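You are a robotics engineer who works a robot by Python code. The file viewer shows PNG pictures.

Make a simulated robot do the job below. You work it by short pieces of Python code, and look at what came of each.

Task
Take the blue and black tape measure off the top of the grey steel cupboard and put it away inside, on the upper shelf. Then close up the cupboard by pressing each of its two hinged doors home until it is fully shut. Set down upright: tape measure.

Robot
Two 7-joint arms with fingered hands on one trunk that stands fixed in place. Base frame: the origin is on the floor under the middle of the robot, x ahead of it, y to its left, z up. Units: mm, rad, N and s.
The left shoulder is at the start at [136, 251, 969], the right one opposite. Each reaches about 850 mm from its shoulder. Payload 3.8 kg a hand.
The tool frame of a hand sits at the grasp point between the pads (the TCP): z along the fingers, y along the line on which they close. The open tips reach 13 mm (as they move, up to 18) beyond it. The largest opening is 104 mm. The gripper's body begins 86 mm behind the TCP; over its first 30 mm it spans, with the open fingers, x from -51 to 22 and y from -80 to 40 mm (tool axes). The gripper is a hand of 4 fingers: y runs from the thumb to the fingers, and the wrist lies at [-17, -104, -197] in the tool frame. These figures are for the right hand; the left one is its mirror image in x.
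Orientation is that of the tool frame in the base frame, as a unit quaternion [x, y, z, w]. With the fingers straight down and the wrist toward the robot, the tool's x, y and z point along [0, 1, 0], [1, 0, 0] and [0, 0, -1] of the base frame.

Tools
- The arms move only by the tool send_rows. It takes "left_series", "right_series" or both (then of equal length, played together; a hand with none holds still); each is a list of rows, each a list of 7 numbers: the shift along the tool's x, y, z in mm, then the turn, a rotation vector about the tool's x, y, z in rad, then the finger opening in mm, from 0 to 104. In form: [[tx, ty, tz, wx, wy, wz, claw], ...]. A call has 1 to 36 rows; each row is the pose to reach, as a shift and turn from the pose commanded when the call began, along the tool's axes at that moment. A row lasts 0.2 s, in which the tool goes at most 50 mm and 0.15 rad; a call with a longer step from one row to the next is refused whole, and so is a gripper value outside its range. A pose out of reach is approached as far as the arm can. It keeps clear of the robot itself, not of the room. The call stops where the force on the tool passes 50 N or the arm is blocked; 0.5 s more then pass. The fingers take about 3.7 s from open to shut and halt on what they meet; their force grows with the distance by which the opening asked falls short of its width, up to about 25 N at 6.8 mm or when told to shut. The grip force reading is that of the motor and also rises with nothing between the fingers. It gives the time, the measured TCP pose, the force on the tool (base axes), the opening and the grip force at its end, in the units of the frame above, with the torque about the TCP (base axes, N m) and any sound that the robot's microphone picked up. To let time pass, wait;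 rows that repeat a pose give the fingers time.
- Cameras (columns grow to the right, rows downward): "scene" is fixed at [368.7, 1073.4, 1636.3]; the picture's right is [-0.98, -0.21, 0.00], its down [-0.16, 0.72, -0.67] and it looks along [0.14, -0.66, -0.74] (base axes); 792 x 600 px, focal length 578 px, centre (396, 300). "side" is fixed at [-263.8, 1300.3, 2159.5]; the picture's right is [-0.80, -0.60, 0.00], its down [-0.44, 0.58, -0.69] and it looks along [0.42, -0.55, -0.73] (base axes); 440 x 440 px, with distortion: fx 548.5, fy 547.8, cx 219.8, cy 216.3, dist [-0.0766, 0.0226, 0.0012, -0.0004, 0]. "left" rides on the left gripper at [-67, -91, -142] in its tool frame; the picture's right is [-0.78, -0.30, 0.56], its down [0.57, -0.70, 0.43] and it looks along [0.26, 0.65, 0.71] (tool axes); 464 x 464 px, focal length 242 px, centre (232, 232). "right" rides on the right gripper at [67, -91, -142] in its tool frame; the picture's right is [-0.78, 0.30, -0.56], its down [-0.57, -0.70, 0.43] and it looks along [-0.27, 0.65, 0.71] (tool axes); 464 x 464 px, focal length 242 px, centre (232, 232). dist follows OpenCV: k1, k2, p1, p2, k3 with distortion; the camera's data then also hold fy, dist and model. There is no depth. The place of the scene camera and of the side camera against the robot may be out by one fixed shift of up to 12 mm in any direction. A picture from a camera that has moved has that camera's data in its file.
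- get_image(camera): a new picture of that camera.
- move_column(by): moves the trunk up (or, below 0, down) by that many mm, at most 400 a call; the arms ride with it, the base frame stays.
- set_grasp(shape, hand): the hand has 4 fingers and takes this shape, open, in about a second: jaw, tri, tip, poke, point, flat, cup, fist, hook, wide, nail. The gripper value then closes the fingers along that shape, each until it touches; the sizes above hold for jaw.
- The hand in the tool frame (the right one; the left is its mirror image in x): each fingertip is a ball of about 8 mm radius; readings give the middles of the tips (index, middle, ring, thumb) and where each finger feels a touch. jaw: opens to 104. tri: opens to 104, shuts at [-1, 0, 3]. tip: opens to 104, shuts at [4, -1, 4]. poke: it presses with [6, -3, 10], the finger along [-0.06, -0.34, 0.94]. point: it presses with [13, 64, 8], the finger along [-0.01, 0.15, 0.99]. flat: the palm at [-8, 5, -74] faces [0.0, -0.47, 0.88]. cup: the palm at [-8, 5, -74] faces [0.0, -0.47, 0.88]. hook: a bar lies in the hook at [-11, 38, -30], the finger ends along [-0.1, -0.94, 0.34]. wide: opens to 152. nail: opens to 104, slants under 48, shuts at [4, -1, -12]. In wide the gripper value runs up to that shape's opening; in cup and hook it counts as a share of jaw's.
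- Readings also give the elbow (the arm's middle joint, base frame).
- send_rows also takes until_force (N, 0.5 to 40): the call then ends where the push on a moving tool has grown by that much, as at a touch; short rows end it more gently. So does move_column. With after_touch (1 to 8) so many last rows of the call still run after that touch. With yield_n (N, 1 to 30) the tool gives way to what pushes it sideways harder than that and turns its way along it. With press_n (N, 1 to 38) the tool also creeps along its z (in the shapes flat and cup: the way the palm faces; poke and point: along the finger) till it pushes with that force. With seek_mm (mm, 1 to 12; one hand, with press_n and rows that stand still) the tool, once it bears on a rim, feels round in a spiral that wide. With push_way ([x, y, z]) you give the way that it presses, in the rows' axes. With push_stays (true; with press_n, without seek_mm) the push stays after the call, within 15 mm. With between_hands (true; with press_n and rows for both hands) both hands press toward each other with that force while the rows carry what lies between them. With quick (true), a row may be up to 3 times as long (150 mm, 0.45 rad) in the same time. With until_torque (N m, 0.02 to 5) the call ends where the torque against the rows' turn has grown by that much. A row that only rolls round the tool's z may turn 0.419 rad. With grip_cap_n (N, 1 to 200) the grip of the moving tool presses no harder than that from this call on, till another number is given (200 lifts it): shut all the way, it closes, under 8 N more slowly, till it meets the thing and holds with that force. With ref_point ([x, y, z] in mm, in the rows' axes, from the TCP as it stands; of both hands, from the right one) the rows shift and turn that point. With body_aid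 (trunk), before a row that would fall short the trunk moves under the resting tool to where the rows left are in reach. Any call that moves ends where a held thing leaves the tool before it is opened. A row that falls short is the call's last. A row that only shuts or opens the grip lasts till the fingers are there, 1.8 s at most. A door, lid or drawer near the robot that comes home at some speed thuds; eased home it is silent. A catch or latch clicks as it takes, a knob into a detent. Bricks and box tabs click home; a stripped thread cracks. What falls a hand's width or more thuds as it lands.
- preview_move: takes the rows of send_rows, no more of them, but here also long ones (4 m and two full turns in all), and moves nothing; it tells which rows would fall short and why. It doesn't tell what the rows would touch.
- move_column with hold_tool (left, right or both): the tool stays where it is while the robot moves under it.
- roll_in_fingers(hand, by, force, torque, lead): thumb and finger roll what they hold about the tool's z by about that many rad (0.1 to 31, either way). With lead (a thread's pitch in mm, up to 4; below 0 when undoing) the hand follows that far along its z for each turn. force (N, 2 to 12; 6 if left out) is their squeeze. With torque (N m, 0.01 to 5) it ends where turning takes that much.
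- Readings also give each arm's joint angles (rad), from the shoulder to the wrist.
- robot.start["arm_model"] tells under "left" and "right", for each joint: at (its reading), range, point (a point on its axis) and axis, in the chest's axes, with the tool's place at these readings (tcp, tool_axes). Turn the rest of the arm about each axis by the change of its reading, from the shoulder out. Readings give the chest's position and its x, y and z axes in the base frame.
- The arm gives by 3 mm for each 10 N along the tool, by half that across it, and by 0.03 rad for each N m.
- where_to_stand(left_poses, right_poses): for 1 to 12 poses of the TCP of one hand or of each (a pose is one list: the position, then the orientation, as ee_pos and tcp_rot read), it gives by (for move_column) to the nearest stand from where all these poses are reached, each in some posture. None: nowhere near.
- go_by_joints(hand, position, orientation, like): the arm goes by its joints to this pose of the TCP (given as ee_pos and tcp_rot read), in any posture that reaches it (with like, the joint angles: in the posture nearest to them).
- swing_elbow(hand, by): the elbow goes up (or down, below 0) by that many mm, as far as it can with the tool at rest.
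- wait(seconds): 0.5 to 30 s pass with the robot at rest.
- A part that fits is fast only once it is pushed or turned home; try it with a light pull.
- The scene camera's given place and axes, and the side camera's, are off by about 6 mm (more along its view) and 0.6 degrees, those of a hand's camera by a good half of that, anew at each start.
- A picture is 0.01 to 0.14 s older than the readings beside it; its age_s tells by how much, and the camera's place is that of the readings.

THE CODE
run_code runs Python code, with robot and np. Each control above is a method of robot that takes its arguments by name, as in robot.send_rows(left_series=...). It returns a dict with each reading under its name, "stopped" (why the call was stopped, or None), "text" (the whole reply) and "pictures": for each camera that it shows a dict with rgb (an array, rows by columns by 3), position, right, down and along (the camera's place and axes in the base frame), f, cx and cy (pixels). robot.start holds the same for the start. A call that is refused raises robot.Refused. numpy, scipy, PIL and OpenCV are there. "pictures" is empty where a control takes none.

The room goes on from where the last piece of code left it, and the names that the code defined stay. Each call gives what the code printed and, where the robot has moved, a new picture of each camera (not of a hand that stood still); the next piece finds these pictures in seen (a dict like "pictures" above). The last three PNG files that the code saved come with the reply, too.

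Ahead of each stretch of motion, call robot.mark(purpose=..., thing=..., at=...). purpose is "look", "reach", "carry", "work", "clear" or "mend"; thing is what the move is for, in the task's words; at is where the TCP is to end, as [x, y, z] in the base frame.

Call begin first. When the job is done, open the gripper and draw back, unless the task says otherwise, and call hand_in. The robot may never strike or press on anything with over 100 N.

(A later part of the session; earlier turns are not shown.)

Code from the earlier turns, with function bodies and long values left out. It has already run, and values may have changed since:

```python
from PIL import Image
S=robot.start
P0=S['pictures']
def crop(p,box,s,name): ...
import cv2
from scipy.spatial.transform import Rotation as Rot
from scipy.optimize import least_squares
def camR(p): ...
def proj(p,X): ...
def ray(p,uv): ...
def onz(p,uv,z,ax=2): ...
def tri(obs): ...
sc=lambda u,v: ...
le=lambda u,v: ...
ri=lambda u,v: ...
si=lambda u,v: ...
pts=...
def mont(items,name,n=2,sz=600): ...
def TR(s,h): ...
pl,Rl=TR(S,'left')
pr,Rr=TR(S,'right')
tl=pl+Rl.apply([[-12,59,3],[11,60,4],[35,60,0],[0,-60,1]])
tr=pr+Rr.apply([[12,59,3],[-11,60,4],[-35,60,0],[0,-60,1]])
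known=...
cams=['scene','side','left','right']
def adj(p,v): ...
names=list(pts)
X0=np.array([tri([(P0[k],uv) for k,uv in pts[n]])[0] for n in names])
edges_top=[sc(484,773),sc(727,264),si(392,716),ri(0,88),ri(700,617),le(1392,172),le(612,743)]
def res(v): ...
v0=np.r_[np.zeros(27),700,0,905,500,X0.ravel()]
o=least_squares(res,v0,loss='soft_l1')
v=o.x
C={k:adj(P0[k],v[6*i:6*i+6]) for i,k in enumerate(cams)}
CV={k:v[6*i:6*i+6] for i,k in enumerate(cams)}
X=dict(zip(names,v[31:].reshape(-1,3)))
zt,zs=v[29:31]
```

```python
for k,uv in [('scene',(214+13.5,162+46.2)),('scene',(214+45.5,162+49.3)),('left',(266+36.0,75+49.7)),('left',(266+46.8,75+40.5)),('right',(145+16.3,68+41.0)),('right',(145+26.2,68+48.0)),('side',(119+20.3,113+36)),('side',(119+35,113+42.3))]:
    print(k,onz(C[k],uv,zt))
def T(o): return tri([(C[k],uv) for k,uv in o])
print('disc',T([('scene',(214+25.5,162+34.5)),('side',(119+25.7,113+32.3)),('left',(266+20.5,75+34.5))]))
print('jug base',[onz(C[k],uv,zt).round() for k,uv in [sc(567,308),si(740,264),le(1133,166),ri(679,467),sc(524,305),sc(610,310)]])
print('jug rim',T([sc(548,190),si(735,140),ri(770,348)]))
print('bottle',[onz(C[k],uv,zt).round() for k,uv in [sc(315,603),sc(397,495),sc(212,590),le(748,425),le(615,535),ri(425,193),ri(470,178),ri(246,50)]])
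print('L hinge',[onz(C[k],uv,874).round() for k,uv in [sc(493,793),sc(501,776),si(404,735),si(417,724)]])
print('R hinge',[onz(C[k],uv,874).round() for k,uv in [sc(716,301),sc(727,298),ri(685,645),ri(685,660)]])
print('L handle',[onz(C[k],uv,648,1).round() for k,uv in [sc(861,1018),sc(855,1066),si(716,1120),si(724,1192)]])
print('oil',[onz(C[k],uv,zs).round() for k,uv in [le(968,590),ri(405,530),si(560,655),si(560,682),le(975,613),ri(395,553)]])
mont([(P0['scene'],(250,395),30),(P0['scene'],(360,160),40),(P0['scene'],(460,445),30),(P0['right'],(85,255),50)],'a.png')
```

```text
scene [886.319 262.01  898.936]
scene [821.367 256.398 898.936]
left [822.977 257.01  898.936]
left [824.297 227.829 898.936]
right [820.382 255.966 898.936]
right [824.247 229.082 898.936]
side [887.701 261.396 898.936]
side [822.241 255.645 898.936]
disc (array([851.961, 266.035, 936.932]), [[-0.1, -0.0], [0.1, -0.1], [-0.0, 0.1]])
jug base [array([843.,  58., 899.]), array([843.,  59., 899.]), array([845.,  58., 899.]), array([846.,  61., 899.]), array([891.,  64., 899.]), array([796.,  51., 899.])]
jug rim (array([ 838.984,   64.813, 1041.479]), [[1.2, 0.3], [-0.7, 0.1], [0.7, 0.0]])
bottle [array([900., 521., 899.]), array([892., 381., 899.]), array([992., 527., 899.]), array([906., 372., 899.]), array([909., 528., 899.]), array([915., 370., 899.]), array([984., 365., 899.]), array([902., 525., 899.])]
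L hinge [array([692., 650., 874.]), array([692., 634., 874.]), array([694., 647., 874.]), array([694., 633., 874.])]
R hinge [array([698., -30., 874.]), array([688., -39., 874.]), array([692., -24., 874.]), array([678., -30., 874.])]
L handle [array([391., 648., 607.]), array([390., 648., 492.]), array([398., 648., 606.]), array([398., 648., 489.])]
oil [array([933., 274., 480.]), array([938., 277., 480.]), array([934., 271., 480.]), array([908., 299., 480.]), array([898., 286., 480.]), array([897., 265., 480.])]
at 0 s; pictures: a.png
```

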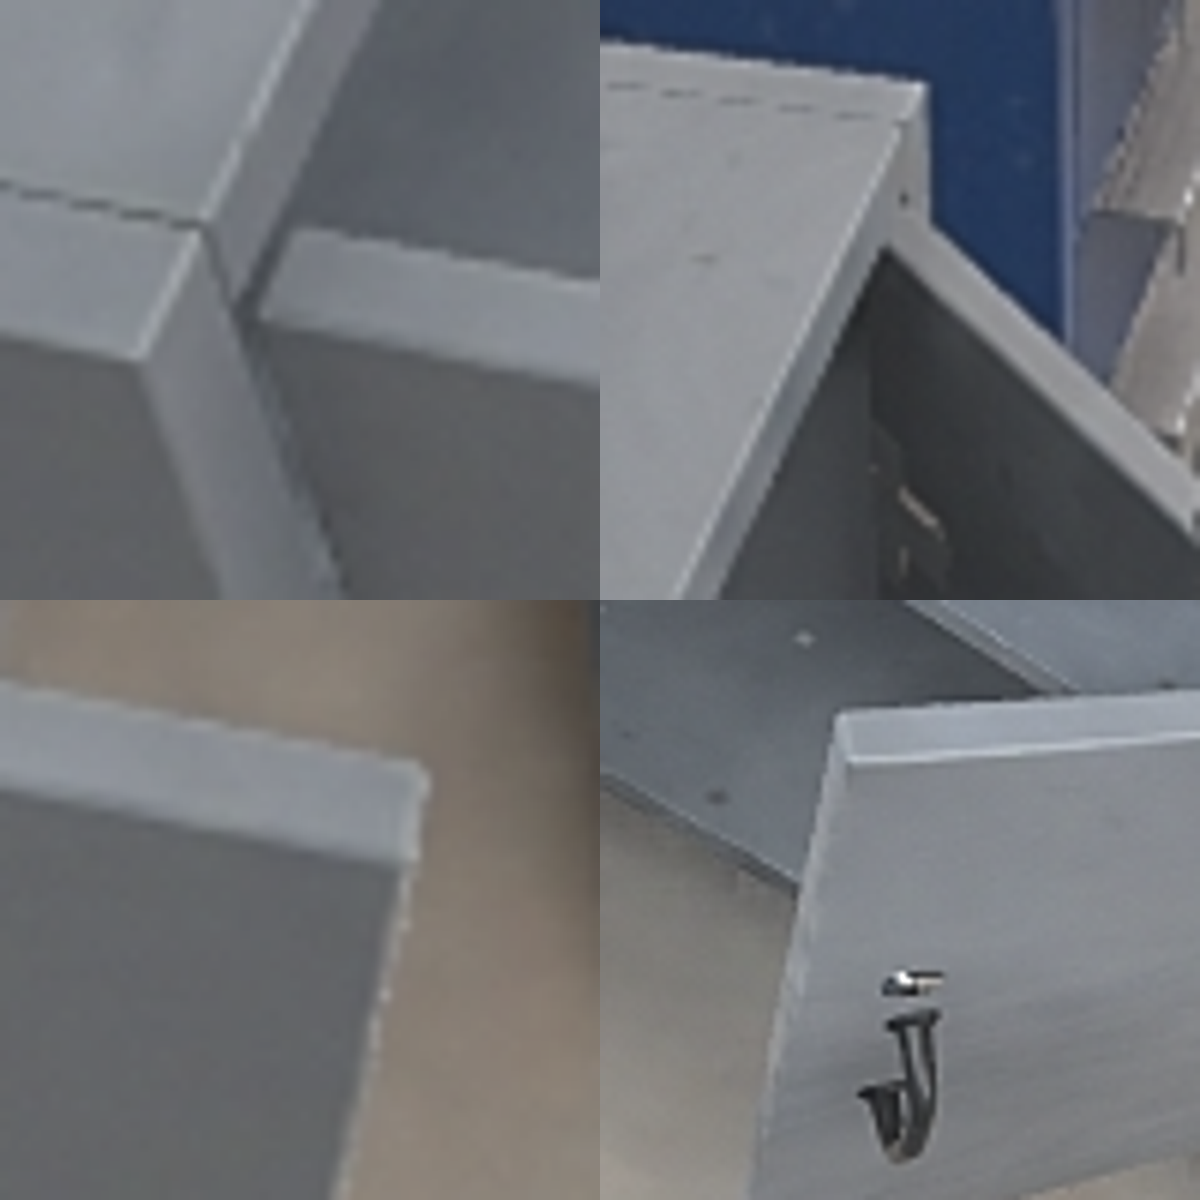

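```python
from scipy.interpolate import CubicSpline, PchipInterpolator
from scipy.spatial.transform import RotationSpline
def ori(yaw,pitch,roll=0,hand='left'):
    a=np.radians(pitch); z=np.array([np.cos(a),0,-np.sin(a)]); y=np.array([0,1.,0])*(1 if hand=='left' else -1)
    return Rot.from_euler('z',yaw,degrees=True)*Rot.from_matrix(np.c_[np.cross(y,z),y,z])*Rot.from_euler('z',roll,degrees=True)
def sample(P,Rs,G,vmax=40,wmax=0.12,ramp=3):
    d=np.maximum(np.linalg.norm(np.diff(P,axis=0),axis=1)/vmax,(Rs[:-1].inv()*Rs[1:]).magnitude()/wmax)+1e-9
    s=np.r_[0,np.cumsum(d)]; n=1
    while True:
        i=np.arange(n); w=np.minimum(1,np.minimum(i+1,n-i)/ramp)
        if w.sum()>=s[-1]: break
        n+=1
    t=np.cumsum(w)/w.sum()*s[-1]; idx=np.clip(np.round(np.interp(t,s,np.arange(len(s)))).astype(int),0,len(s)-1)
    return [(P[j],Rs[int(j)],float(G[j])) for j in idx]
def path(wps,**kw):
    P=np.array([w[0] for w in wps],float); Rs=Rot.concatenate([w[1] for w in wps]); G=[w[2] for w in wps]
    u=np.r_[0,np.cumsum(np.maximum(np.linalg.norm(np.diff(P,axis=0),axis=1),(Rs[:-1].inv()*Rs[1:]).magnitude()*200)+1e-3)]
    t=np.linspace(0,u[-1],2000); rv=(Rs[0].inv()*Rs).as_rotvec()
    return sample(PchipInterpolator(u,P)(t),Rs[0]*Rot.from_rotvec(PchipInterpolator(u,rv)(t)),np.interp(t,u,G),**kw)
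def rows(p0,R0,poses): return [list(map(float,np.r_[R0.inv().apply(p-p0),(R0.inv()*R).as_rotvec(),g])) for p,R,g in poses]
def pose(p,R): return list(map(float,np.r_[p,R.as_quat()]))
Rg=ori(4,42); Pg=np.array([851,246,940.]); Ppre=Pg-85*Rg.apply([0,0,1])
ps=path([(pl,Rl,104),(Pg-200*Rg.apply([0,0,1])+[0,25,0],ori(-10,50),85),(Ppre,Rg,76)])
print(len(ps)); r=robot.preview_move(left_series=rows(pl,Rl,ps+[(Pg,Rg,76)])); print(r)
print(robot.where_to_stand(left_poses=[pose(Pg,Rg)]))
for yaw in (0,-15):
  for P in ([800,430,521],[790,400,521]):
    print(yaw,P,robot.where_to_stand(left_poses=[pose(P,ori(yaw,42))]))
```

```text
18
{'stopped': None, 'text': 'every row is in reach\nleft fingertips at the last pose, as now bent (base frame): [[857.0, 305.0, 949.0], [842.0, 305.0, 931.0], [823.0, 304.0, 916.0], [856.0, 186.0, 941.0]]', 'every row is in reach': '', 'left fingertips at the last pose, as now bent (base frame)': [[857.0, 305.0, 949.0], [842.0, 305.0, 931.0], [823.0, 304.0, 916.0], [856.0, 186.0, 941.0]], 'pictures': {}}
{'stopped': None, 'text': 'by: -100.0', 'by': -100.0, 'pictures': {}}
0 [800, 430, 521] {'stopped': None, 'text': 'by: -100.0', 'by': -100.0, 'pictures': {}}
0 [790, 400, 521] {'stopped': None, 'text': 'by: -100.0', 'by': -100.0, 'pictures': {}}
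-15 [800, 430, 521] {'stopped': None, 'text': 'by: -100.0', 'by': -100.0, 'pictures': {}}
-15 [790, 400, 521] {'stopped': None, 'text': 'by: -100.0', 'by': -100.0, 'pictures': {}}
at 0 s; pictures: scene, side
```

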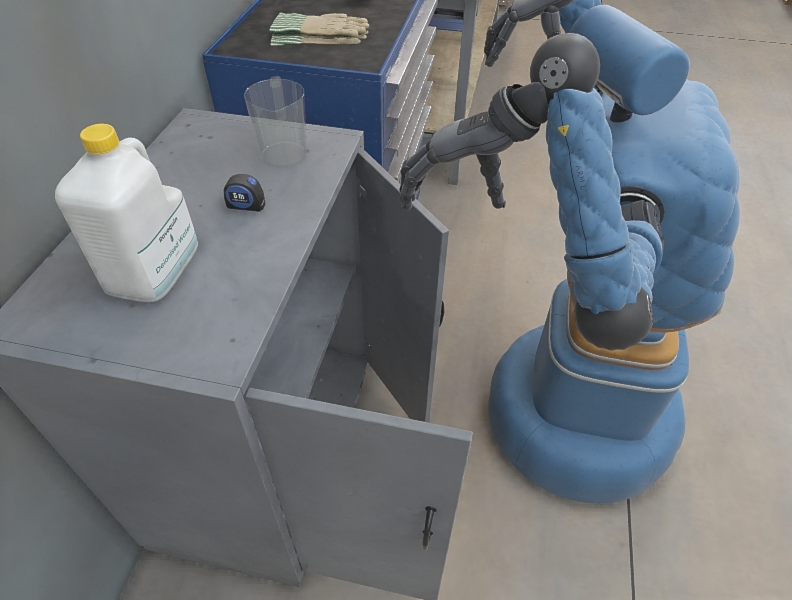

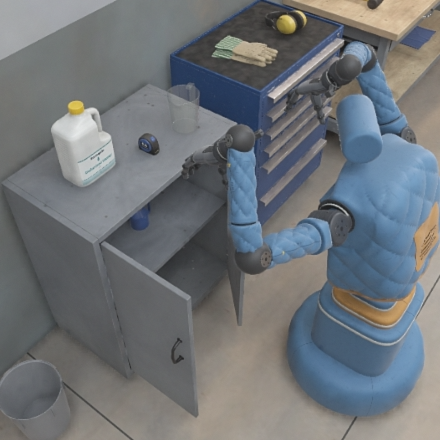

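```python
AM=S['arm_model']
def chest(s): return np.array(s['chest position']),np.array(s['chest axes']).T
def fk(h,q,ch):
    m=AM[h]; R=np.eye(3); t=np.zeros(3); J=[];A=[]
    for i in range(7):
        p=R@np.array(m['point'][i])+t; a=R@np.array(m['axis'][i]); a/=np.linalg.norm(a)
        Q=Rot.from_rotvec(a*(q[i]-m['at'][i])).as_matrix(); R=Q@R; t=Q@(t-p)+p; J.append(p);A.append(a)
    c,Rc=ch
    return c+Rc@(R@np.array(m['tcp'])+t),Rot.from_matrix(Rc@R@np.array(m['tool_axes']).T),c+np.array(J)@Rc.T,np.array(A)@Rc.T
def ik(h,q0,p,R,ch,wm=0.0):
    rg=np.array(AM[h]['range']); q0=np.clip(q0,rg[:,0]+1e-3,rg[:,1]-1e-3)
    def f(q):
        a,b,_,_=fk(h,q,ch); return np.r_[(a-p),300*(b*R.inv()).as_rotvec(),3*(q-q0),wm*(q-rg.mean(1))]
    o=least_squares(f,q0,bounds=(rg[:,0],rg[:,1])); return o.x,np.linalg.norm(o.fun[:6])
def simu(h,q,ps,ch,wm=0.0,every=2):
    for i,(p,R,g) in enumerate(ps):
        q,e=ik(h,q,p,R,ch,wm); J=fk(h,q,ch)[2]
        if i%every==0 or i==len(ps)-1: print(i,p.round(),'q',q.round(2),'el',J[3].round(),'wr',J[5].round(),round(e,1))
    return q
q=np.array(S['left_joint angles']); print(fk('left',q,chest(S))[0])
qg=simu('left',q,ps+[(Pg,Rg,76)],chest(S))
qg=simu('left',q,ps+[(Pg,Rg,76)],chest(S),1.5)
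```

```text
[ 423.367  432.756 1141.675]
0 [ 433.  429. 1140.] q [ 2.9   1.24 -1.48  1.68  1.74 -2.    0.52] el [ 203.  546. 1082.] wr [ 327.  445. 1335.] 0.0
2 [ 461.  405. 1139.] q [ 2.88  1.2  -1.5   1.73  1.69 -1.93  0.77] el [ 213.  541. 1090.] wr [ 344.  417. 1328.] 0.0
4 [ 497.  377. 1135.] q [ 2.84  1.14 -1.53  1.77  1.62 -1.86  1.07] el [ 228.  532. 1100.] wr [ 368.  381. 1317.] 0.0
6 [ 534.  349. 1129.] q [ 2.8   1.07 -1.57  1.8   1.53 -1.82  1.38] el [ 247.  518. 1112.] wr [ 395.  341. 1303.] 0.0
8 [ 575.  321. 1119.] q [ 2.75  0.97 -1.61  1.8   1.44 -1.79  1.7 ] el [ 273.  499. 1125.] wr [ 427.  299. 1285.] 0.0
10 [ 620.  295. 1106.] q [ 2.68  0.84 -1.66  1.76  1.34 -1.78  2.  ] el [ 304.  471. 1136.] wr [ 466.  253. 1262.] 0.0
12 [ 672.  271. 1087.] q [ 2.59  0.68 -1.71  1.65  1.23 -1.77  2.29] el [ 343.  431. 1140.] wr [ 516.  206. 1232.] 0.0
14 [ 734.  252. 1053.] q [ 2.48  0.5  -1.78  1.45  1.12 -1.76  2.52] el [ 386.  379. 1128.] wr [ 580.  160. 1186.] 0.0
16 [ 779.  243. 1007.] q [ 2.36  0.37 -1.84  1.29  1.02 -1.72  2.68] el [ 417.  340. 1102.] wr [ 629.  131. 1128.] 0.0
18 [851. 246. 940.] q [ 2.18  0.2  -1.89  0.89  0.95 -1.51  2.62] el [ 447.  287. 1052.] wr [ 701.  131. 1059.] 0.1
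0 [ 433.  429. 1140.] q [ 2.87  1.24 -1.43  1.68  1.73 -2.01  0.52] el [ 206.  546. 1081.] wr [ 327.  445. 1335.] 0.1
2 [ 461.  405. 1139.] q [ 2.68  1.19 -1.25  1.73  1.63 -2.01  0.77] el [ 232.  539. 1079.] wr [ 344.  417. 1328.] 0.1
4 [ 497.  377. 1135.] q [ 2.53  1.11 -1.14  1.77  1.51 -2.01  1.07] el [ 261.  528. 1079.] wr [ 368.  381. 1317.] 0.1
6 [ 534.  349. 1129.] q [ 2.45  1.02 -1.11  1.8   1.39 -2.01  1.36] el [ 290.  512. 1081.] wr [ 395.  341. 1303.] 0.1
8 [ 575.  321. 1119.] q [ 2.39  0.92 -1.14  1.8   1.26 -2.01  1.64] el [ 318.  492. 1084.] wr [ 427.  299. 1285.] 0.1
10 [ 620.  295. 1106.] q [ 2.35  0.81 -1.21  1.76  1.13 -2.01  1.92] el [ 349.  465. 1086.] wr [ 466.  253. 1262.] 0.1
12 [ 672.  271. 1087.] q [ 2.28  0.66 -1.27  1.65  0.97 -2.01  2.16] el [ 383.  427. 1081.] wr [ 516.  206. 1232.] 0.1
14 [ 734.  252. 1053.] q [ 2.14  0.48 -1.26  1.45  0.72 -2.01  2.32] el [ 422.  376. 1053.] wr [ 580.  160. 1186.] 0.1
16 [ 779.  243. 1007.] q [ 1.89  0.31 -1.03  1.29  0.28 -2.01  2.28] el [451. 324. 985.] wr [ 629.  131. 1128.] 0.1
18 [851. 246. 940.] q [ 1.72  0.08 -0.73  0.89 -0.15 -1.71  2.16] el [458. 256. 938.] wr [ 701.  131. 1059.] 0.1
at 0 s; pictures: none, as the robot has not moved
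```

```python
CMD={'left':(pl,Rl,104),'right':(pr,Rr,104)}
def show(r,h):
    print({k:r[k] for k in r if k in('stopped','time','chest position') or k.startswith(h) or 'sound' in k or 'trunk' in k})
def play(h,ps,**kw):
    global last
    p0,R0,_=CMD[h]
    last=robot.send_rows(**{h+'_series':rows(p0,R0,ps)},**kw)
    CMD[h]=ps[-1] if not last['stopped'] else (*TR(last,h),ps[-1][2])
    print(last['text']); return last
def go(h,wps,opt={},**kw): return play(h,path([CMD[h]]+wps,**opt),**kw)
robot.mark(purpose='reach',thing='tape measure',at=Pg.tolist())
r=robot.set_grasp(shape='tri',hand='left'); show(r,'left')
r=play('left',ps)
```

```text
{'stopped': None, 'time': 0.9, 'left_ee_pos': [427.9, 433.8, 1139.9], 'left_tcp_rot': [0.707, 0.707, -0.002, 0.0], 'left_wrist_force': [0.2, -0.1, -0.3], 'left_moment': [0.0, -0.04, 0.0], 'left_gripper_width': 103.8, 'left_grip_force': 0.0, 'left_shape': 'tri', 'left_fingertips': [[-12.8, 58.3, 2.9], [10.8, 59.7, 4.3], [29.6, -7.9, -48.1], [-0.8, -59.7, 0.9]], 'left_joint angles': [2.913, 1.248, -1.466, 1.681, 1.756, -2.018, 0.483], 'left_elbow': [199.8, 546.8, 1081.7], 'trunk travel left (down, up)': [-125.0, 631.0], 'chest position': [121.0, 1.3, 973.2]}
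time: 5.8
left_ee_pos: [785.7, 240.6, 999.7]
left_tcp_rot: [-0.032, 0.913, 0.013, 0.406]
left_wrist_force: [-0.1, 1.1, 0.8]
left_moment: [0.01, 0.01, 0.0]
left_gripper_width: 77.4
left_grip_force: 0.0
left_shape: tri
left_fingertips: [[-10.6, 45.4, 3.6], [11.3, 45.6, 4.4], [29.8, -7.4, -53.6], [0.4, -46.5, 3.1]]
left_joint angles: [2.297, 0.365, -1.759, 1.274, 0.934, -1.759, 2.677]
left_elbow: [422.2, 337.5, 1090.4]
right_ee_pos: [362.2, 41.3, 1155.0]
right_tcp_rot: [0.706, 0.708, 0.0, -0.001]
right_wrist_force: [0.2, 0.9, -1.1]
right_moment: [-0.02, 0.0, 0.01]
right_gripper_width: 104.0
right_grip_force: 0.1
right_shape: jaw
right_fingertips: [[11.7, 59.2, 3.6], [-11.5, 59.2, 3.8], [-34.8, 59.1, 0.1], [-0.1, -60.6, 0.6]]
right_joint angles: [2.806, 0.059, -1.131, 1.548, 1.862, -2.014, 1.614]
right_elbow: [319.9, -243.1, 1235.2]
left joints allow a turn about the tool's z of: [4.887, -0.873]
trunk travel left (down, up): [-125.0, 631.0]
chest position: [120.7, 0.9, 975.2]
chest axes: [[0.9494, -0.0002, -0.3142], [0.0, 1.0, -0.0006], [0.3142, 0.0005, 0.9494]]
at 6 s; pictures: scene, left, side
```

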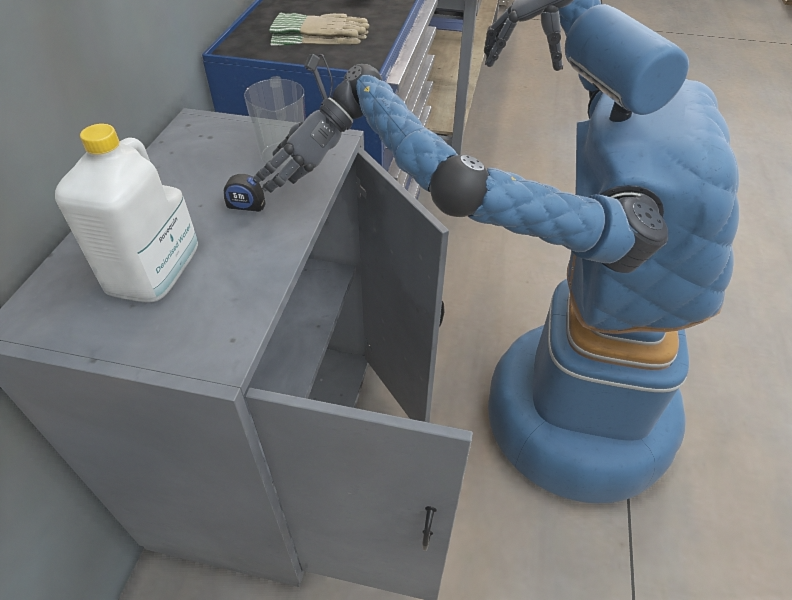

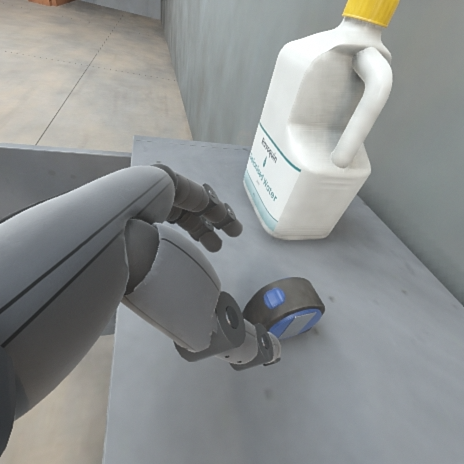

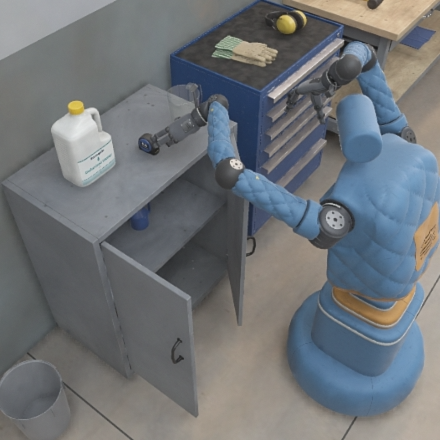

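```python
def cam(p,k):
    if k in('scene','side'): return adj(p,CV[k])
    R0=camR(P0[k]); R1=camR(p); M=R1.T@R0
    return adj(p,np.r_[M@CV[k][:3],M@CV[k][3:]])
P1=dict(seen); L1=cam(seen['left'],'left')
print(proj(L1,[X['button'],X['spotB'],X['spotE'],X['topFL']]))
print(proj(cam(seen['scene'],'scene'),[seen['left']['position'],[844,62,1041]]))
mont([(seen['left'],(285,315),60),(seen['scene'],(295,130),90)],'a.png',2,720)
```

```text
[[273.097 300.249]
 [330.762 300.504]
 [267.43  394.958]
 [133.607 136.712]]
[[307.234  70.366]
 [273.348  94.538]]
at 6 s; pictures: a.png
```

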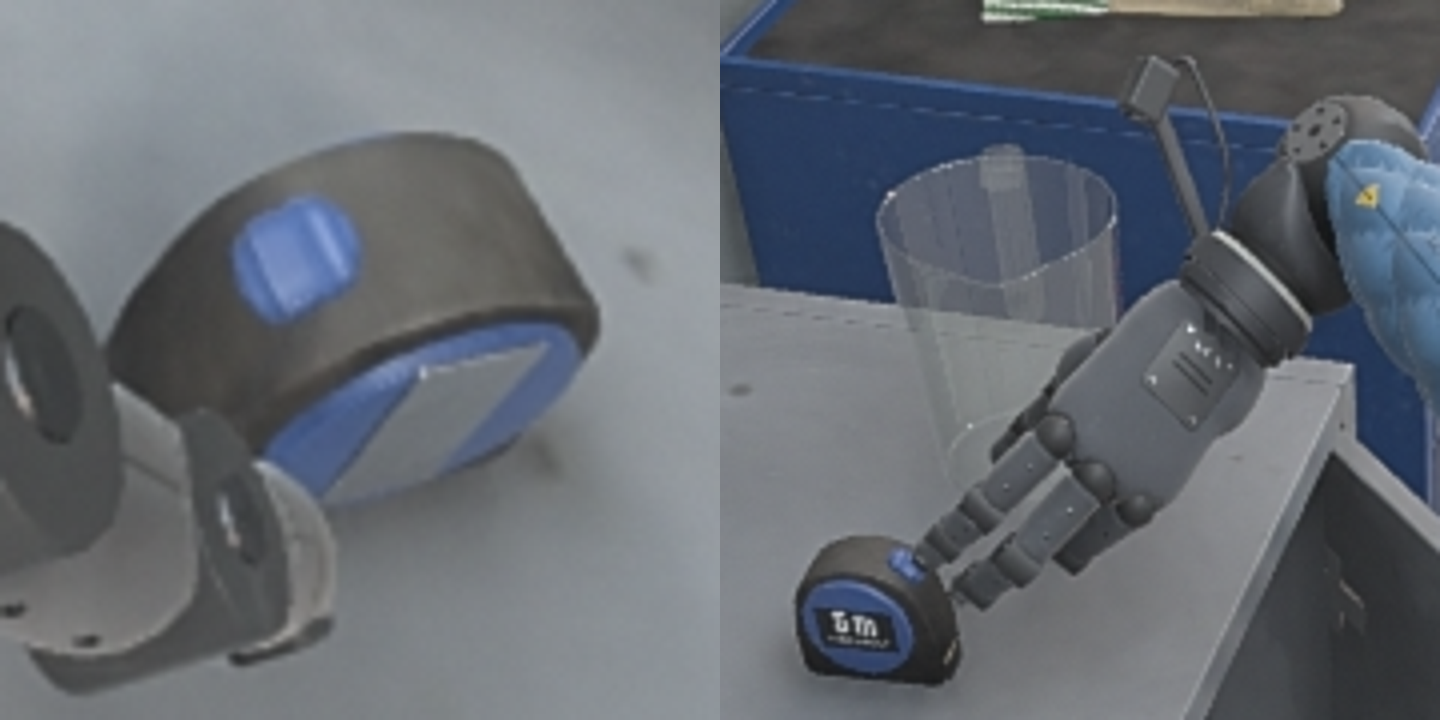

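```python
print([onz(L1,uv,225,1) for uv in [(295.5,317),(316,312.3)]])
Pg=np.array([855,246.5,936.])
robot.mark(purpose='reach',thing='tape measure',at=Pg.tolist())
r=go('left',[(Pg,Rg,68)],dict(vmax=20))
```

```text
[array([842.654, 225.   , 965.121]), array([860.901, 225.   , 968.653])]
time: 7.6
left_ee_pos: [854.7, 244.7, 937.2]
left_tcp_rot: [-0.032, 0.913, 0.013, 0.406]
left_wrist_force: [-0.2, -0.3, -0.7]
left_moment: [-0.01, -0.02, -0.01]
left_gripper_width: 68.2
left_grip_force: 0.0
left_shape: tri
left_fingertips: [[-11.4, 41.2, 4.5], [10.9, 42.1, 3.6], [29.8, -7.4, -53.6], [-0.2, -43.5, 2.7]]
left_joint angles: [2.135, 0.22, -1.775, 0.906, 0.845, -1.548, 2.597]
left_elbow: [447.2, 291.8, 1043.1]
right_ee_pos: [362.1, 41.2, 1155.0]
right_tcp_rot: [0.706, 0.708, 0.0, -0.001]
right_wrist_force: [0.2, -0.2, 0.5]
right_moment: [0.0, 0.02, -0.04]
right_gripper_width: 104.0
right_grip_force: 0.1
right_shape: jaw
right_fingertips: [[11.7, 59.2, 3.6], [-11.5, 59.2, 3.8], [-34.8, 59.1, 0.1], [-0.1, -60.6, 0.6]]
right_joint angles: [2.806, 0.059, -1.131, 1.55, 1.862, -2.014, 1.616]
right_elbow: [319.9, -243.1, 1235.2]
left joints allow a turn about the tool's z of: [3.491, -0.349]
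trunk travel left (down, up): [-125.0, 631.0]
chest position: [120.9, 0.7, 975.2]
chest axes: [[0.9493, -0.0001, -0.3143], [0.0, 1.0, -0.0004], [0.3143, 0.0004, 0.9493]]
at 8 s; pictures: scene, left, side
```

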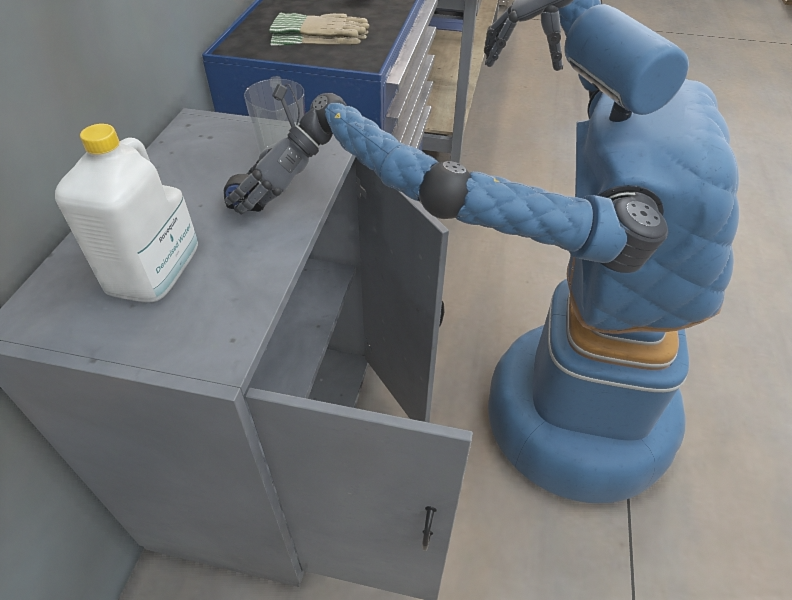

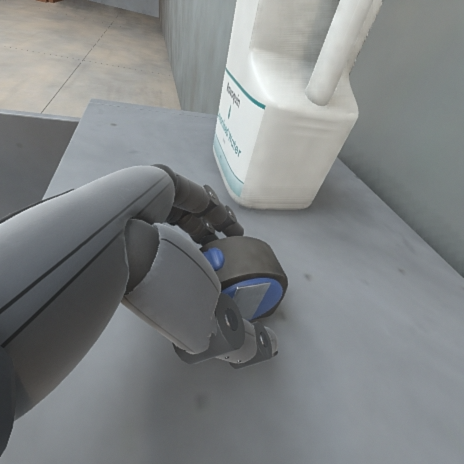

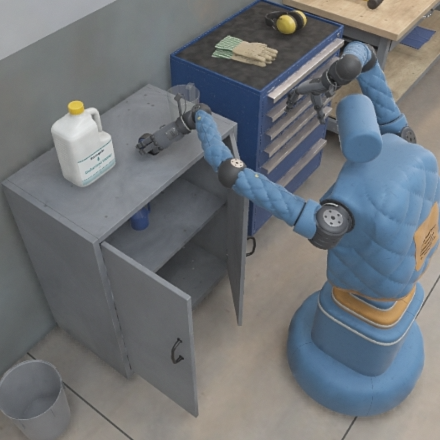

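```python
P2=dict(seen)
r=play('left',[(Pg,Rg,0)],grip_cap_n=18)
```

```text
time: 9.9
left_ee_pos: [854.6, 244.5, 937.3]
left_tcp_rot: [-0.031, 0.913, 0.012, 0.406]
left_wrist_force: [0.2, -0.3, -0.7]
left_mean force: [0.06, 0.12, 0.1]
left_moment: [0.0, -0.01, 0.04]
left_gripper_width: 25.9
left_grip_force: 18.1
left_shape: tri
left_fingertips: [[-7.6, 18.8, 3.7], [10.6, 18.3, 4.0], [30.1, -7.3, -58.6], [-0.4, -23.9, 2.9]]
left_touch: [[-8.5, 14.0, 2.1], [11.1, 13.8, 4.1], -, [-0.5, -18.2, 3.3]]
left_joint angles: [2.135, 0.22, -1.775, 0.909, 0.845, -1.55, 2.597]
left_elbow: [449.5, 292.6, 1041.0]
right_ee_pos: [362.2, 41.2, 1155.0]
right_tcp_rot: [0.706, 0.708, 0.0, -0.001]
right_wrist_force: [0.1, -0.7, -0.1]
right_mean force: [0.09, 0.2, 0.11]
right_moment: [-0.01, 0.03, -0.01]
right_gripper_width: 104.0
right_grip_force: 0.1
right_shape: jaw
right_fingertips: [[11.7, 59.2, 3.6], [-11.5, 59.2, 3.8], [-34.8, 59.1, 0.1], [-0.1, -60.6, 0.6]]
right_joint angles: [2.806, 0.059, -1.131, 1.55, 1.862, -2.014, 1.616]
right_elbow: [319.9, -243.1, 1235.2]
left joints allow a turn about the tool's z of: [3.491, -0.349]
trunk travel left (down, up): [-125.0, 631.0]
chest position: [120.9, 0.8, 975.2]
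chest axes: [[0.9493, -0.0002, -0.3144], [0.0, 1.0, -0.0005], [0.3144, 0.0005, 0.9493]]
at 10 s; pictures: scene, left, side
```

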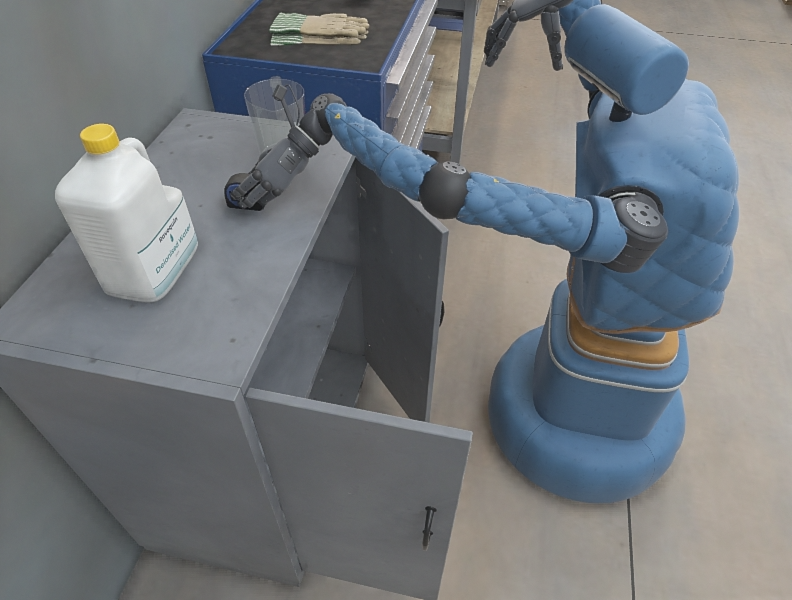

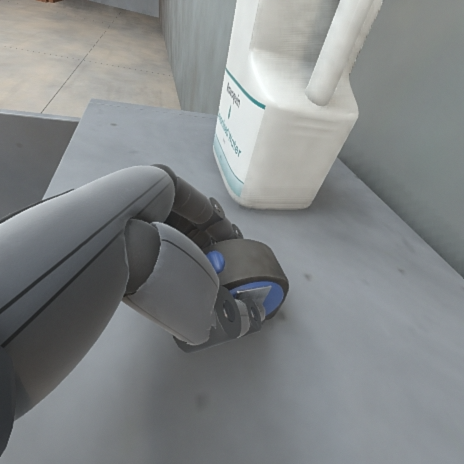

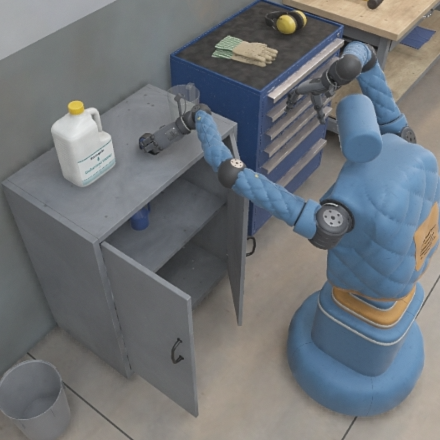

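```python
P3=dict(seen); Sg=last
Rp=ori(-18,42); Pp=np.array([805,410,517.])
wpsA=[(Pg+[-12,3,35],Rg,0),([740,310,995],ori(-4,42),0),([615,400,950],ori(-14,42),0),([600,420,800],Rp,0),([650,420,620],Rp,0),([775,413,560],Rp,0),(Pp+[0,0,22],Rp,0)]
psA=path([CMD['left']]+wpsA,vmax=38); print(len(psA))
print(robot.preview_move(left_series=rows(Pg,Rg,psA+[(Pp-[0,0,10],Rp,0)]))['text'])
qq=simu('left',np.array(last['left_joint angles']),psA+[(Pp-[0,0,5],Rp,0)],chest(last),0.3)
```

```text
25
every row is in reach
left fingertips at the last pose, as now bent (base frame): [[820.0, 425.0, 512.0], [807.0, 429.0, 498.0], [743.0, 423.0, 526.0], [800.0, 386.0, 507.0]]
0 [853. 247. 948.] q [ 2.13  0.21 -1.76  0.87  0.84 -1.55  2.57] el [ 449.  288. 1043.] wr [ 703.  132. 1067.] 0.0
2 [813. 264. 985.] q [ 2.21  0.38 -1.7   1.17  0.84 -1.67  2.58] el [ 432.  342. 1065.] wr [ 661.  153. 1104.] 0.0
4 [752. 302. 995.] q [ 2.25  0.66 -1.65  1.59  0.84 -1.73  2.58] el [ 392.  425. 1065.] wr [ 589.  206. 1114.] 0.0
6 [691. 343. 989.] q [ 2.25  0.93 -1.6   1.9   0.84 -1.74  2.54] el [ 340.  490. 1048.] wr [ 522.  260. 1108.] 0.0
8 [634. 384. 968.] q [ 2.23  1.19 -1.56  2.14  0.84 -1.67  2.47] el [ 273.  539. 1020.] wr [ 459.  314. 1087.] 0.0
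10 [607. 410. 910.] q [ 2.11  1.4  -1.6   2.28  0.74 -1.49  2.45] el [218. 563. 989.] wr [ 427.  353. 1029.] 0.0
12 [601. 419. 838.] q [ 1.95  1.47 -1.68  2.3   0.54 -1.34  2.55] el [198. 568. 971.] wr [419. 367. 957.] 0.0
14 [602. 420. 765.] q [ 1.77  1.44 -1.77  2.25  0.31 -1.24  2.71] el [207. 565. 957.] wr [420. 369. 884.] 0.0
16 [617. 420. 693.] q [ 1.61  1.32 -1.81  2.1   0.14 -1.17  2.87] el [237. 556. 935.] wr [436. 369. 812.] 0.0
18 [646. 420. 625.] q [ 1.47  1.17 -1.81  1.87  0.03 -1.09  2.99] el [273. 535. 903.] wr [464. 369. 744.] 0.0
20 [708. 417. 588.] q [ 1.42  0.98 -1.75  1.55  0.05 -0.96  2.98] el [316. 501. 873.] wr [526. 367. 707.] 0.0
22 [775. 413. 560.] q [ 1.39  0.75 -1.7   1.14  0.09 -0.79  2.92] el [359. 448. 845.] wr [593. 362. 679.] 0.0
24 [805. 410. 539.] q [ 1.35  0.59 -1.65  0.85  0.1  -0.66  2.89] el [378. 406. 823.] wr [623. 359. 658.] 0.0
25 [805. 410. 512.] q [ 1.3   0.51 -1.63  0.69  0.04 -0.57  2.93] el [381. 382. 805.] wr [623. 359. 631.] 0.0
at 10 s; pictures: scene, side
```

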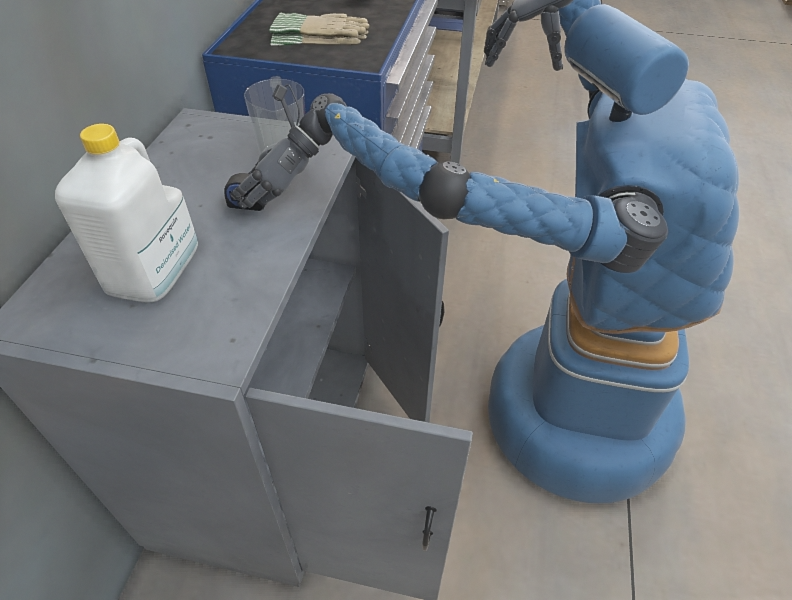

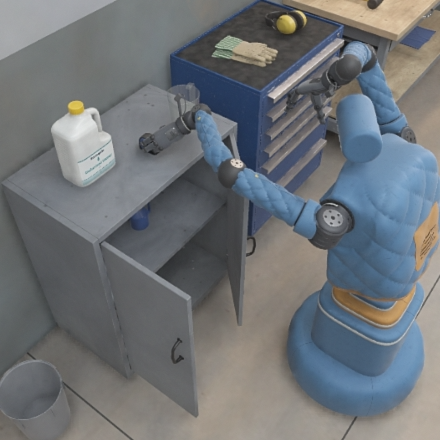

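```python
robot.mark(purpose='carry',thing='tape measure',at=Pp.tolist())
r=go('left',[(Pg+[-10,3,32],Rg,0),([765,293,990],ori(-2,42),0)],dict(vmax=34))
```

```text
time: 12.3
left_ee_pos: [764.5, 291.6, 991.5]
left_tcp_rot: [0.015, 0.914, -0.009, 0.406]
left_wrist_force: [-0.1, -1.1, -3.0]
left_moment: [0.01, 0.03, 0.0]
left_gripper_width: 25.0
left_grip_force: 17.9
left_shape: tri
left_fingertips: [[-7.6, 18.8, 3.7], [10.6, 18.3, 4.0], [30.8, -3.7, -63.9], [0.3, -24.1, 2.6]]
left_touch: [[-9.0, 14.2, 4.4], [10.9, 13.6, 4.0], -, [-0.4, -18.2, 2.5]]
left_joint angles: [2.328, 0.595, -1.778, 1.525, 0.922, -1.681, 2.641]
left_elbow: [392.9, 407.7, 1084.1]
right_ee_pos: [362.3, 41.8, 1154.8]
right_tcp_rot: [0.706, 0.708, -0.001, 0.0]
right_wrist_force: [0.0, -0.4, 0.6]
right_moment: [-0.02, 0.01, -0.01]
right_gripper_width: 104.0
right_grip_force: 0.1
right_shape: jaw
right_fingertips: [[11.7, 59.2, 3.6], [-11.5, 59.2, 3.8], [-34.8, 59.1, 0.1], [-0.1, -60.6, 0.6]]
right_joint angles: [2.806, 0.059, -1.131, 1.548, 1.862, -2.014, 1.614]
right_elbow: [319.9, -243.1, 1235.2]
left joints allow a turn about the tool's z of: [6.283, -0.873]
trunk travel left (down, up): [-125.0, 631.0]
chest position: [121.0, 1.2, 975.0]
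chest axes: [[0.9492, -0.0002, -0.3146], [-0.0001, 1.0, -0.0009], [0.3146, 0.0009, 0.9492]]
at 12 s; pictures: scene, left, side
```

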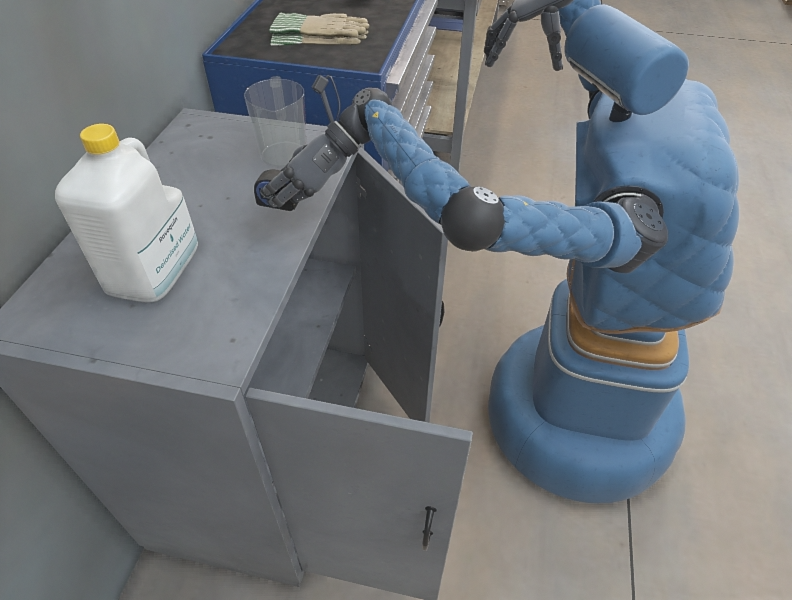

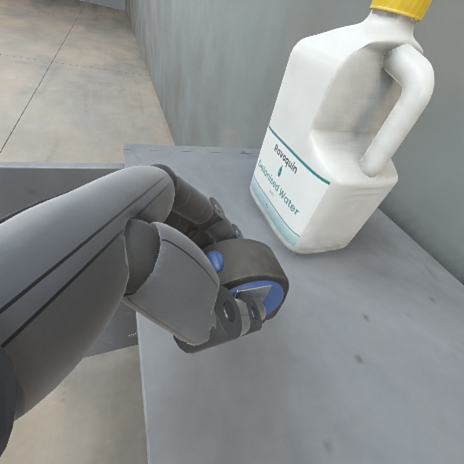

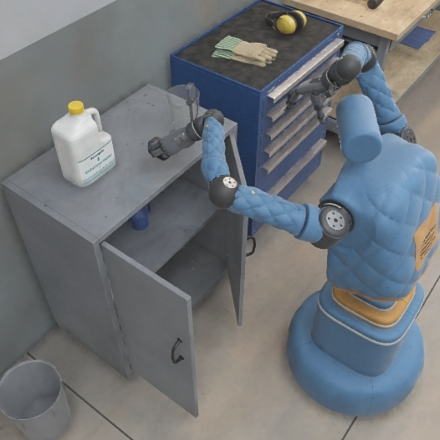

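```python
r=go('left',[([618,390,955],ori(-14,42),0),([602,408,800],Rp,0),([650,410,625],Rp,0),([770,410,562],Rp,0),(Pp+[0,0,22],Rp,0)],dict(vmax=38))
```

```text
time: 17.6
left_ee_pos: [806.1, 409.9, 541.7]
left_tcp_rot: [0.142, 0.902, -0.064, 0.402]
left_wrist_force: [-0.1, -0.5, -2.9]
left_moment: [0.01, -0.01, 0.01]
left_gripper_width: 24.4
left_grip_force: 18.3
left_shape: tri
left_fingertips: [[-7.6, 18.8, 3.7], [10.6, 18.3, 4.0], [30.8, -3.7, -63.9], [-0.1, -23.3, 3.2]]
left_touch: [[-8.2, 13.4, 3.9], [10.5, 13.8, 4.1], -, [0.4, -18.0, 2.9]]
left_joint angles: [1.203, 0.607, -1.281, 0.911, -0.003, -0.695, 2.662]
left_elbow: [356.9, 412.2, 799.1]
right_ee_pos: [362.2, 41.5, 1152.8]
right_tcp_rot: [0.706, 0.708, 0.0, -0.001]
right_wrist_force: [0.8, 0.3, -0.2]
right_moment: [0.02, -0.03, 0.0]
right_gripper_width: 104.0
right_grip_force: 0.2
right_shape: jaw
right_fingertips: [[11.7, 59.2, 3.6], [-11.5, 59.2, 3.8], [-34.8, 59.1, 0.1], [-0.1, -60.6, 0.6]]
right_joint angles: [2.806, 0.059, -1.131, 1.548, 1.862, -2.014, 1.614]
right_elbow: [319.9, -243.1, 1235.2]
left joints allow a turn about the tool's z of: [0.524, -1.047]
trunk travel left (down, up): [-125.0, 631.0]
chest position: [122.2, 2.0, 973.8]
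chest axes: [[0.9492, -0.0005, -0.3147], [0.0001, 1.0, -0.0013], [0.3147, 0.0012, 0.9492]]
at 18 s; pictures: scene, left, side
```

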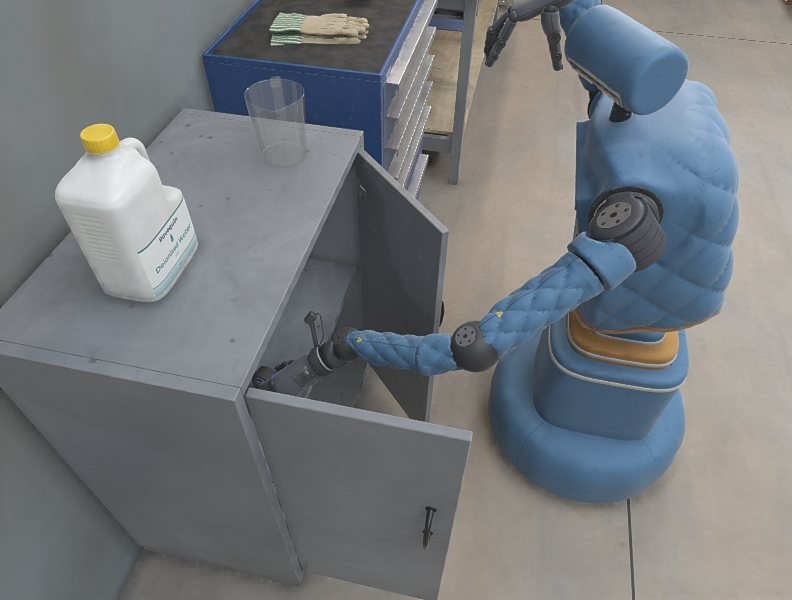

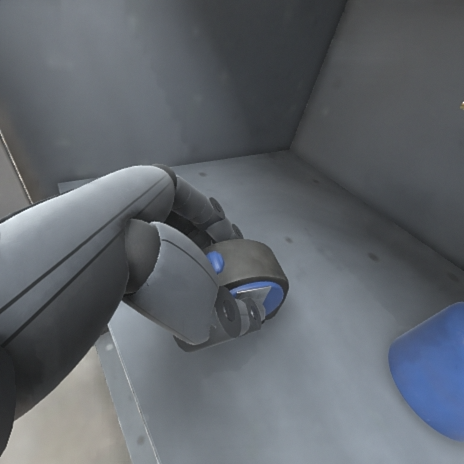

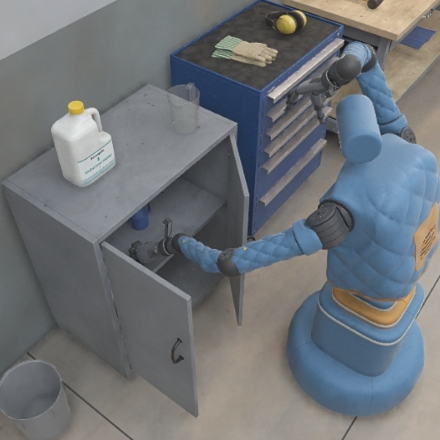

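```python
P4=dict(seen); L4=cam(seen['left'],'left')
print(tri([(L4,(202,174)),(C['left'],(758/3,753/3)),(C['right'],(136/3,360/3))]))
ps=[(Pp+[0,0,dz],Rp,0) for dz in (18,14,10,7,5,3,1,-1,-3,-5,-7,-9,-11,-13)]
r=play('left',ps,until_force=3.5)
```

```text
(array([907.079, 618.281, 484.214]), [[-0.5, 0.7], [0.1, -0.2], [-0.2, -0.4]])
time: 20.1
left_ee_pos: [807.1, 410.7, 518.8]
left_tcp_rot: [0.142, 0.902, -0.064, 0.402]
left_wrist_force: [-0.6, 0.7, 0.4]
left_moment: [0.03, 0.0, -0.01]
left_gripper_width: 24.6
left_grip_force: 18.3
left_shape: tri
left_fingertips: [[-7.6, 18.8, 3.7], [10.6, 18.3, 4.0], [30.8, -3.7, -63.9], [-0.1, -23.3, 3.2]]
left_touch: [[-9.2, 14.0, 3.9], [10.6, 13.6, 4.0], -, [-0.2, -17.5, 3.3]]
left_joint angles: [1.178, 0.545, -1.26, 0.789, -0.065, -0.627, 2.697]
left_elbow: [360.4, 395.0, 788.2]
right_ee_pos: [362.3, 41.4, 1152.7]
right_tcp_rot: [0.706, 0.708, 0.0, -0.001]
right_wrist_force: [0.0, -0.1, 0.5]
right_moment: [0.01, 0.0, 0.02]
right_gripper_width: 104.0
right_grip_force: 0.0
right_shape: jaw
right_fingertips: [[11.7, 59.2, 3.6], [-11.5, 59.2, 3.8], [-34.8, 59.1, 0.1], [-0.1, -60.6, 0.6]]
right_joint angles: [2.805, 0.059, -1.133, 1.548, 1.861, -2.014, 1.614]
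right_elbow: [319.9, -243.1, 1235.2]
left joints allow a turn about the tool's z of: [0.524, -0.873]
trunk travel left (down, up): [-125.0, 631.0]
chest position: [121.8, 1.9, 974.2]
chest axes: [[0.9494, -0.0004, -0.3141], [0.0, 1.0, -0.0011], [0.3141, 0.0011, 0.9494]]
stopped in row 10 (left hand): the force on the tool changed by as much as was asked; the commanded pose now lies on the row's line, as far along as the tool got
at 20 s; pictures: scene, left, side
```

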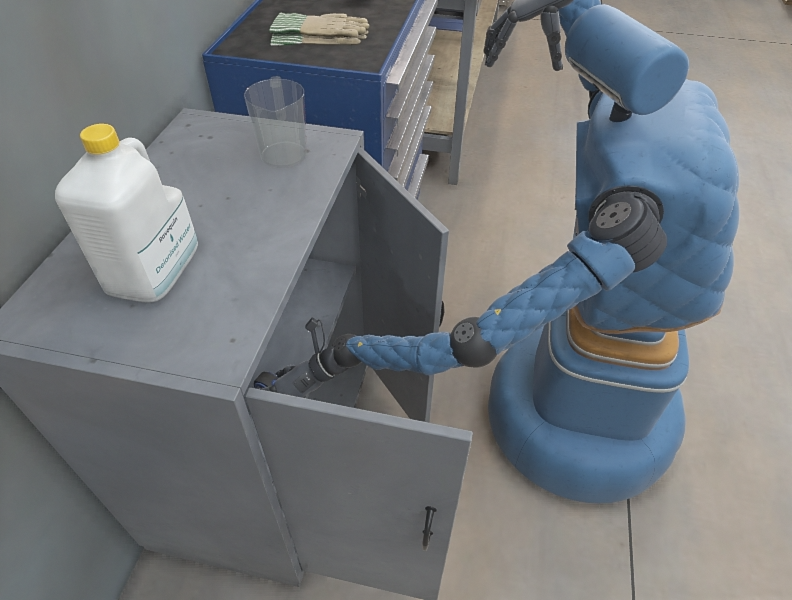

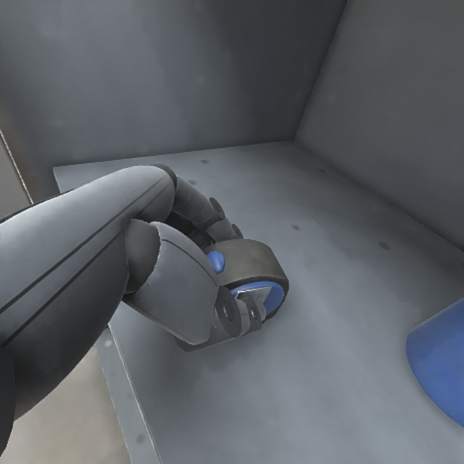

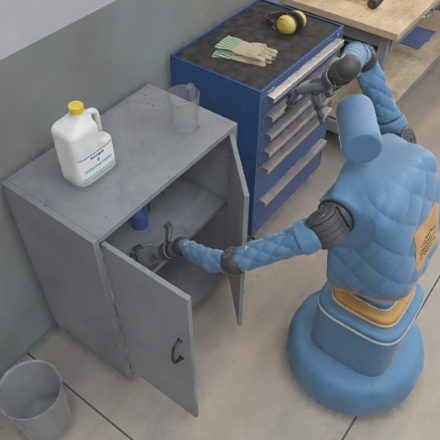

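```python
p1=np.array([805,410,516.]); CMD['left']=(p1,Rp,0)
Pout=np.array([665,440,650.])
robot.mark(purpose='clear',thing='tape measure',at=Pout.tolist())
r=robot.send_rows(left_series=[[0,0,0,0,0,0,66]]); show(r,'left'); CMD['left']=(p1,Rp,66)
if r['left_gripper_width']>55:
    r=go('left',[(p1-80*Rp.apply([0,0,1]),Rp,66),(Pout,Rp,66)],dict(vmax=36))
```

```text
{'stopped': None, 'time': 21.8, 'left_ee_pos': [806.9, 410.4, 519.2], 'left_tcp_rot': [0.141, 0.902, -0.065, 0.402], 'left_wrist_force': [0.0, -0.2, 1.1], 'left_mean force': [-0.01, 0.16, -0.29], 'left_moment': [-0.03, 0.0, 0.0], 'left_gripper_width': 66.2, 'left_grip_force': 0.0, 'left_shape': 'tri', 'left_fingertips': [[-10.1, 39.5, 3.9], [10.8, 41.0, 3.8], [29.5, -6.8, -54.3], [0.3, -41.6, 2.5]], 'left_joint angles': [1.18, 0.541, -1.26, 0.78, -0.065, -0.623, 2.697], 'left_elbow': [362.0, 391.7, 785.7], "left joints allow a turn about the tool's z of": [0.524, -0.873], 'trunk travel left (down, up)': [-125.0, 631.0], 'chest position': [121.7, 1.9, 974.2]}
time: 24.4
left_ee_pos: [666.4, 439.6, 653.5]
left_tcp_rot: [0.141, 0.902, -0.065, 0.402]
left_wrist_force: [-1.1, -0.3, 0.2]
left_moment: [0.0, 0.05, 0.02]
left_gripper_width: 66.7
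left_grip_force: 0.1
left_shape: tri
left_fingertips: [[-10.1, 39.5, 3.9], [10.8, 41.0, 3.8], [29.5, -6.8, -54.3], [0.3, -41.6, 2.5]]
left_joint angles: [1.058, 1.192, -1.178, 1.859, 0.098, -1.061, 2.677]
left_elbow: [242.2, 540.7, 869.9]
right_ee_pos: [362.1, 41.4, 1152.8]
right_tcp_rot: [0.706, 0.708, 0.0, -0.001]
right_wrist_force: [0.9, 0.8, 0.1]
right_moment: [0.01, 0.03, -0.02]
right_gripper_width: 104.0
right_grip_force: 0.0
right_shape: jaw
right_fingertips: [[11.7, 59.2, 3.6], [-11.5, 59.2, 3.8], [-34.8, 59.1, 0.1], [-0.1, -60.6, 0.6]]
right_joint angles: [2.805, 0.061, -1.131, 1.548, 1.861, -2.014, 1.613]
right_elbow: [322.2, -242.4, 1236.0]
left joints allow a turn about the tool's z of: [1.222, -2.094]
trunk travel left (down, up): [-125.0, 631.0]
chest position: [120.6, 1.7, 974.2]
chest axes: [[0.9494, -0.0004, -0.3141], [0.0, 1.0, -0.0015], [0.3141, 0.0014, 0.9494]]
at 24 s; pictures: scene, left, side
```

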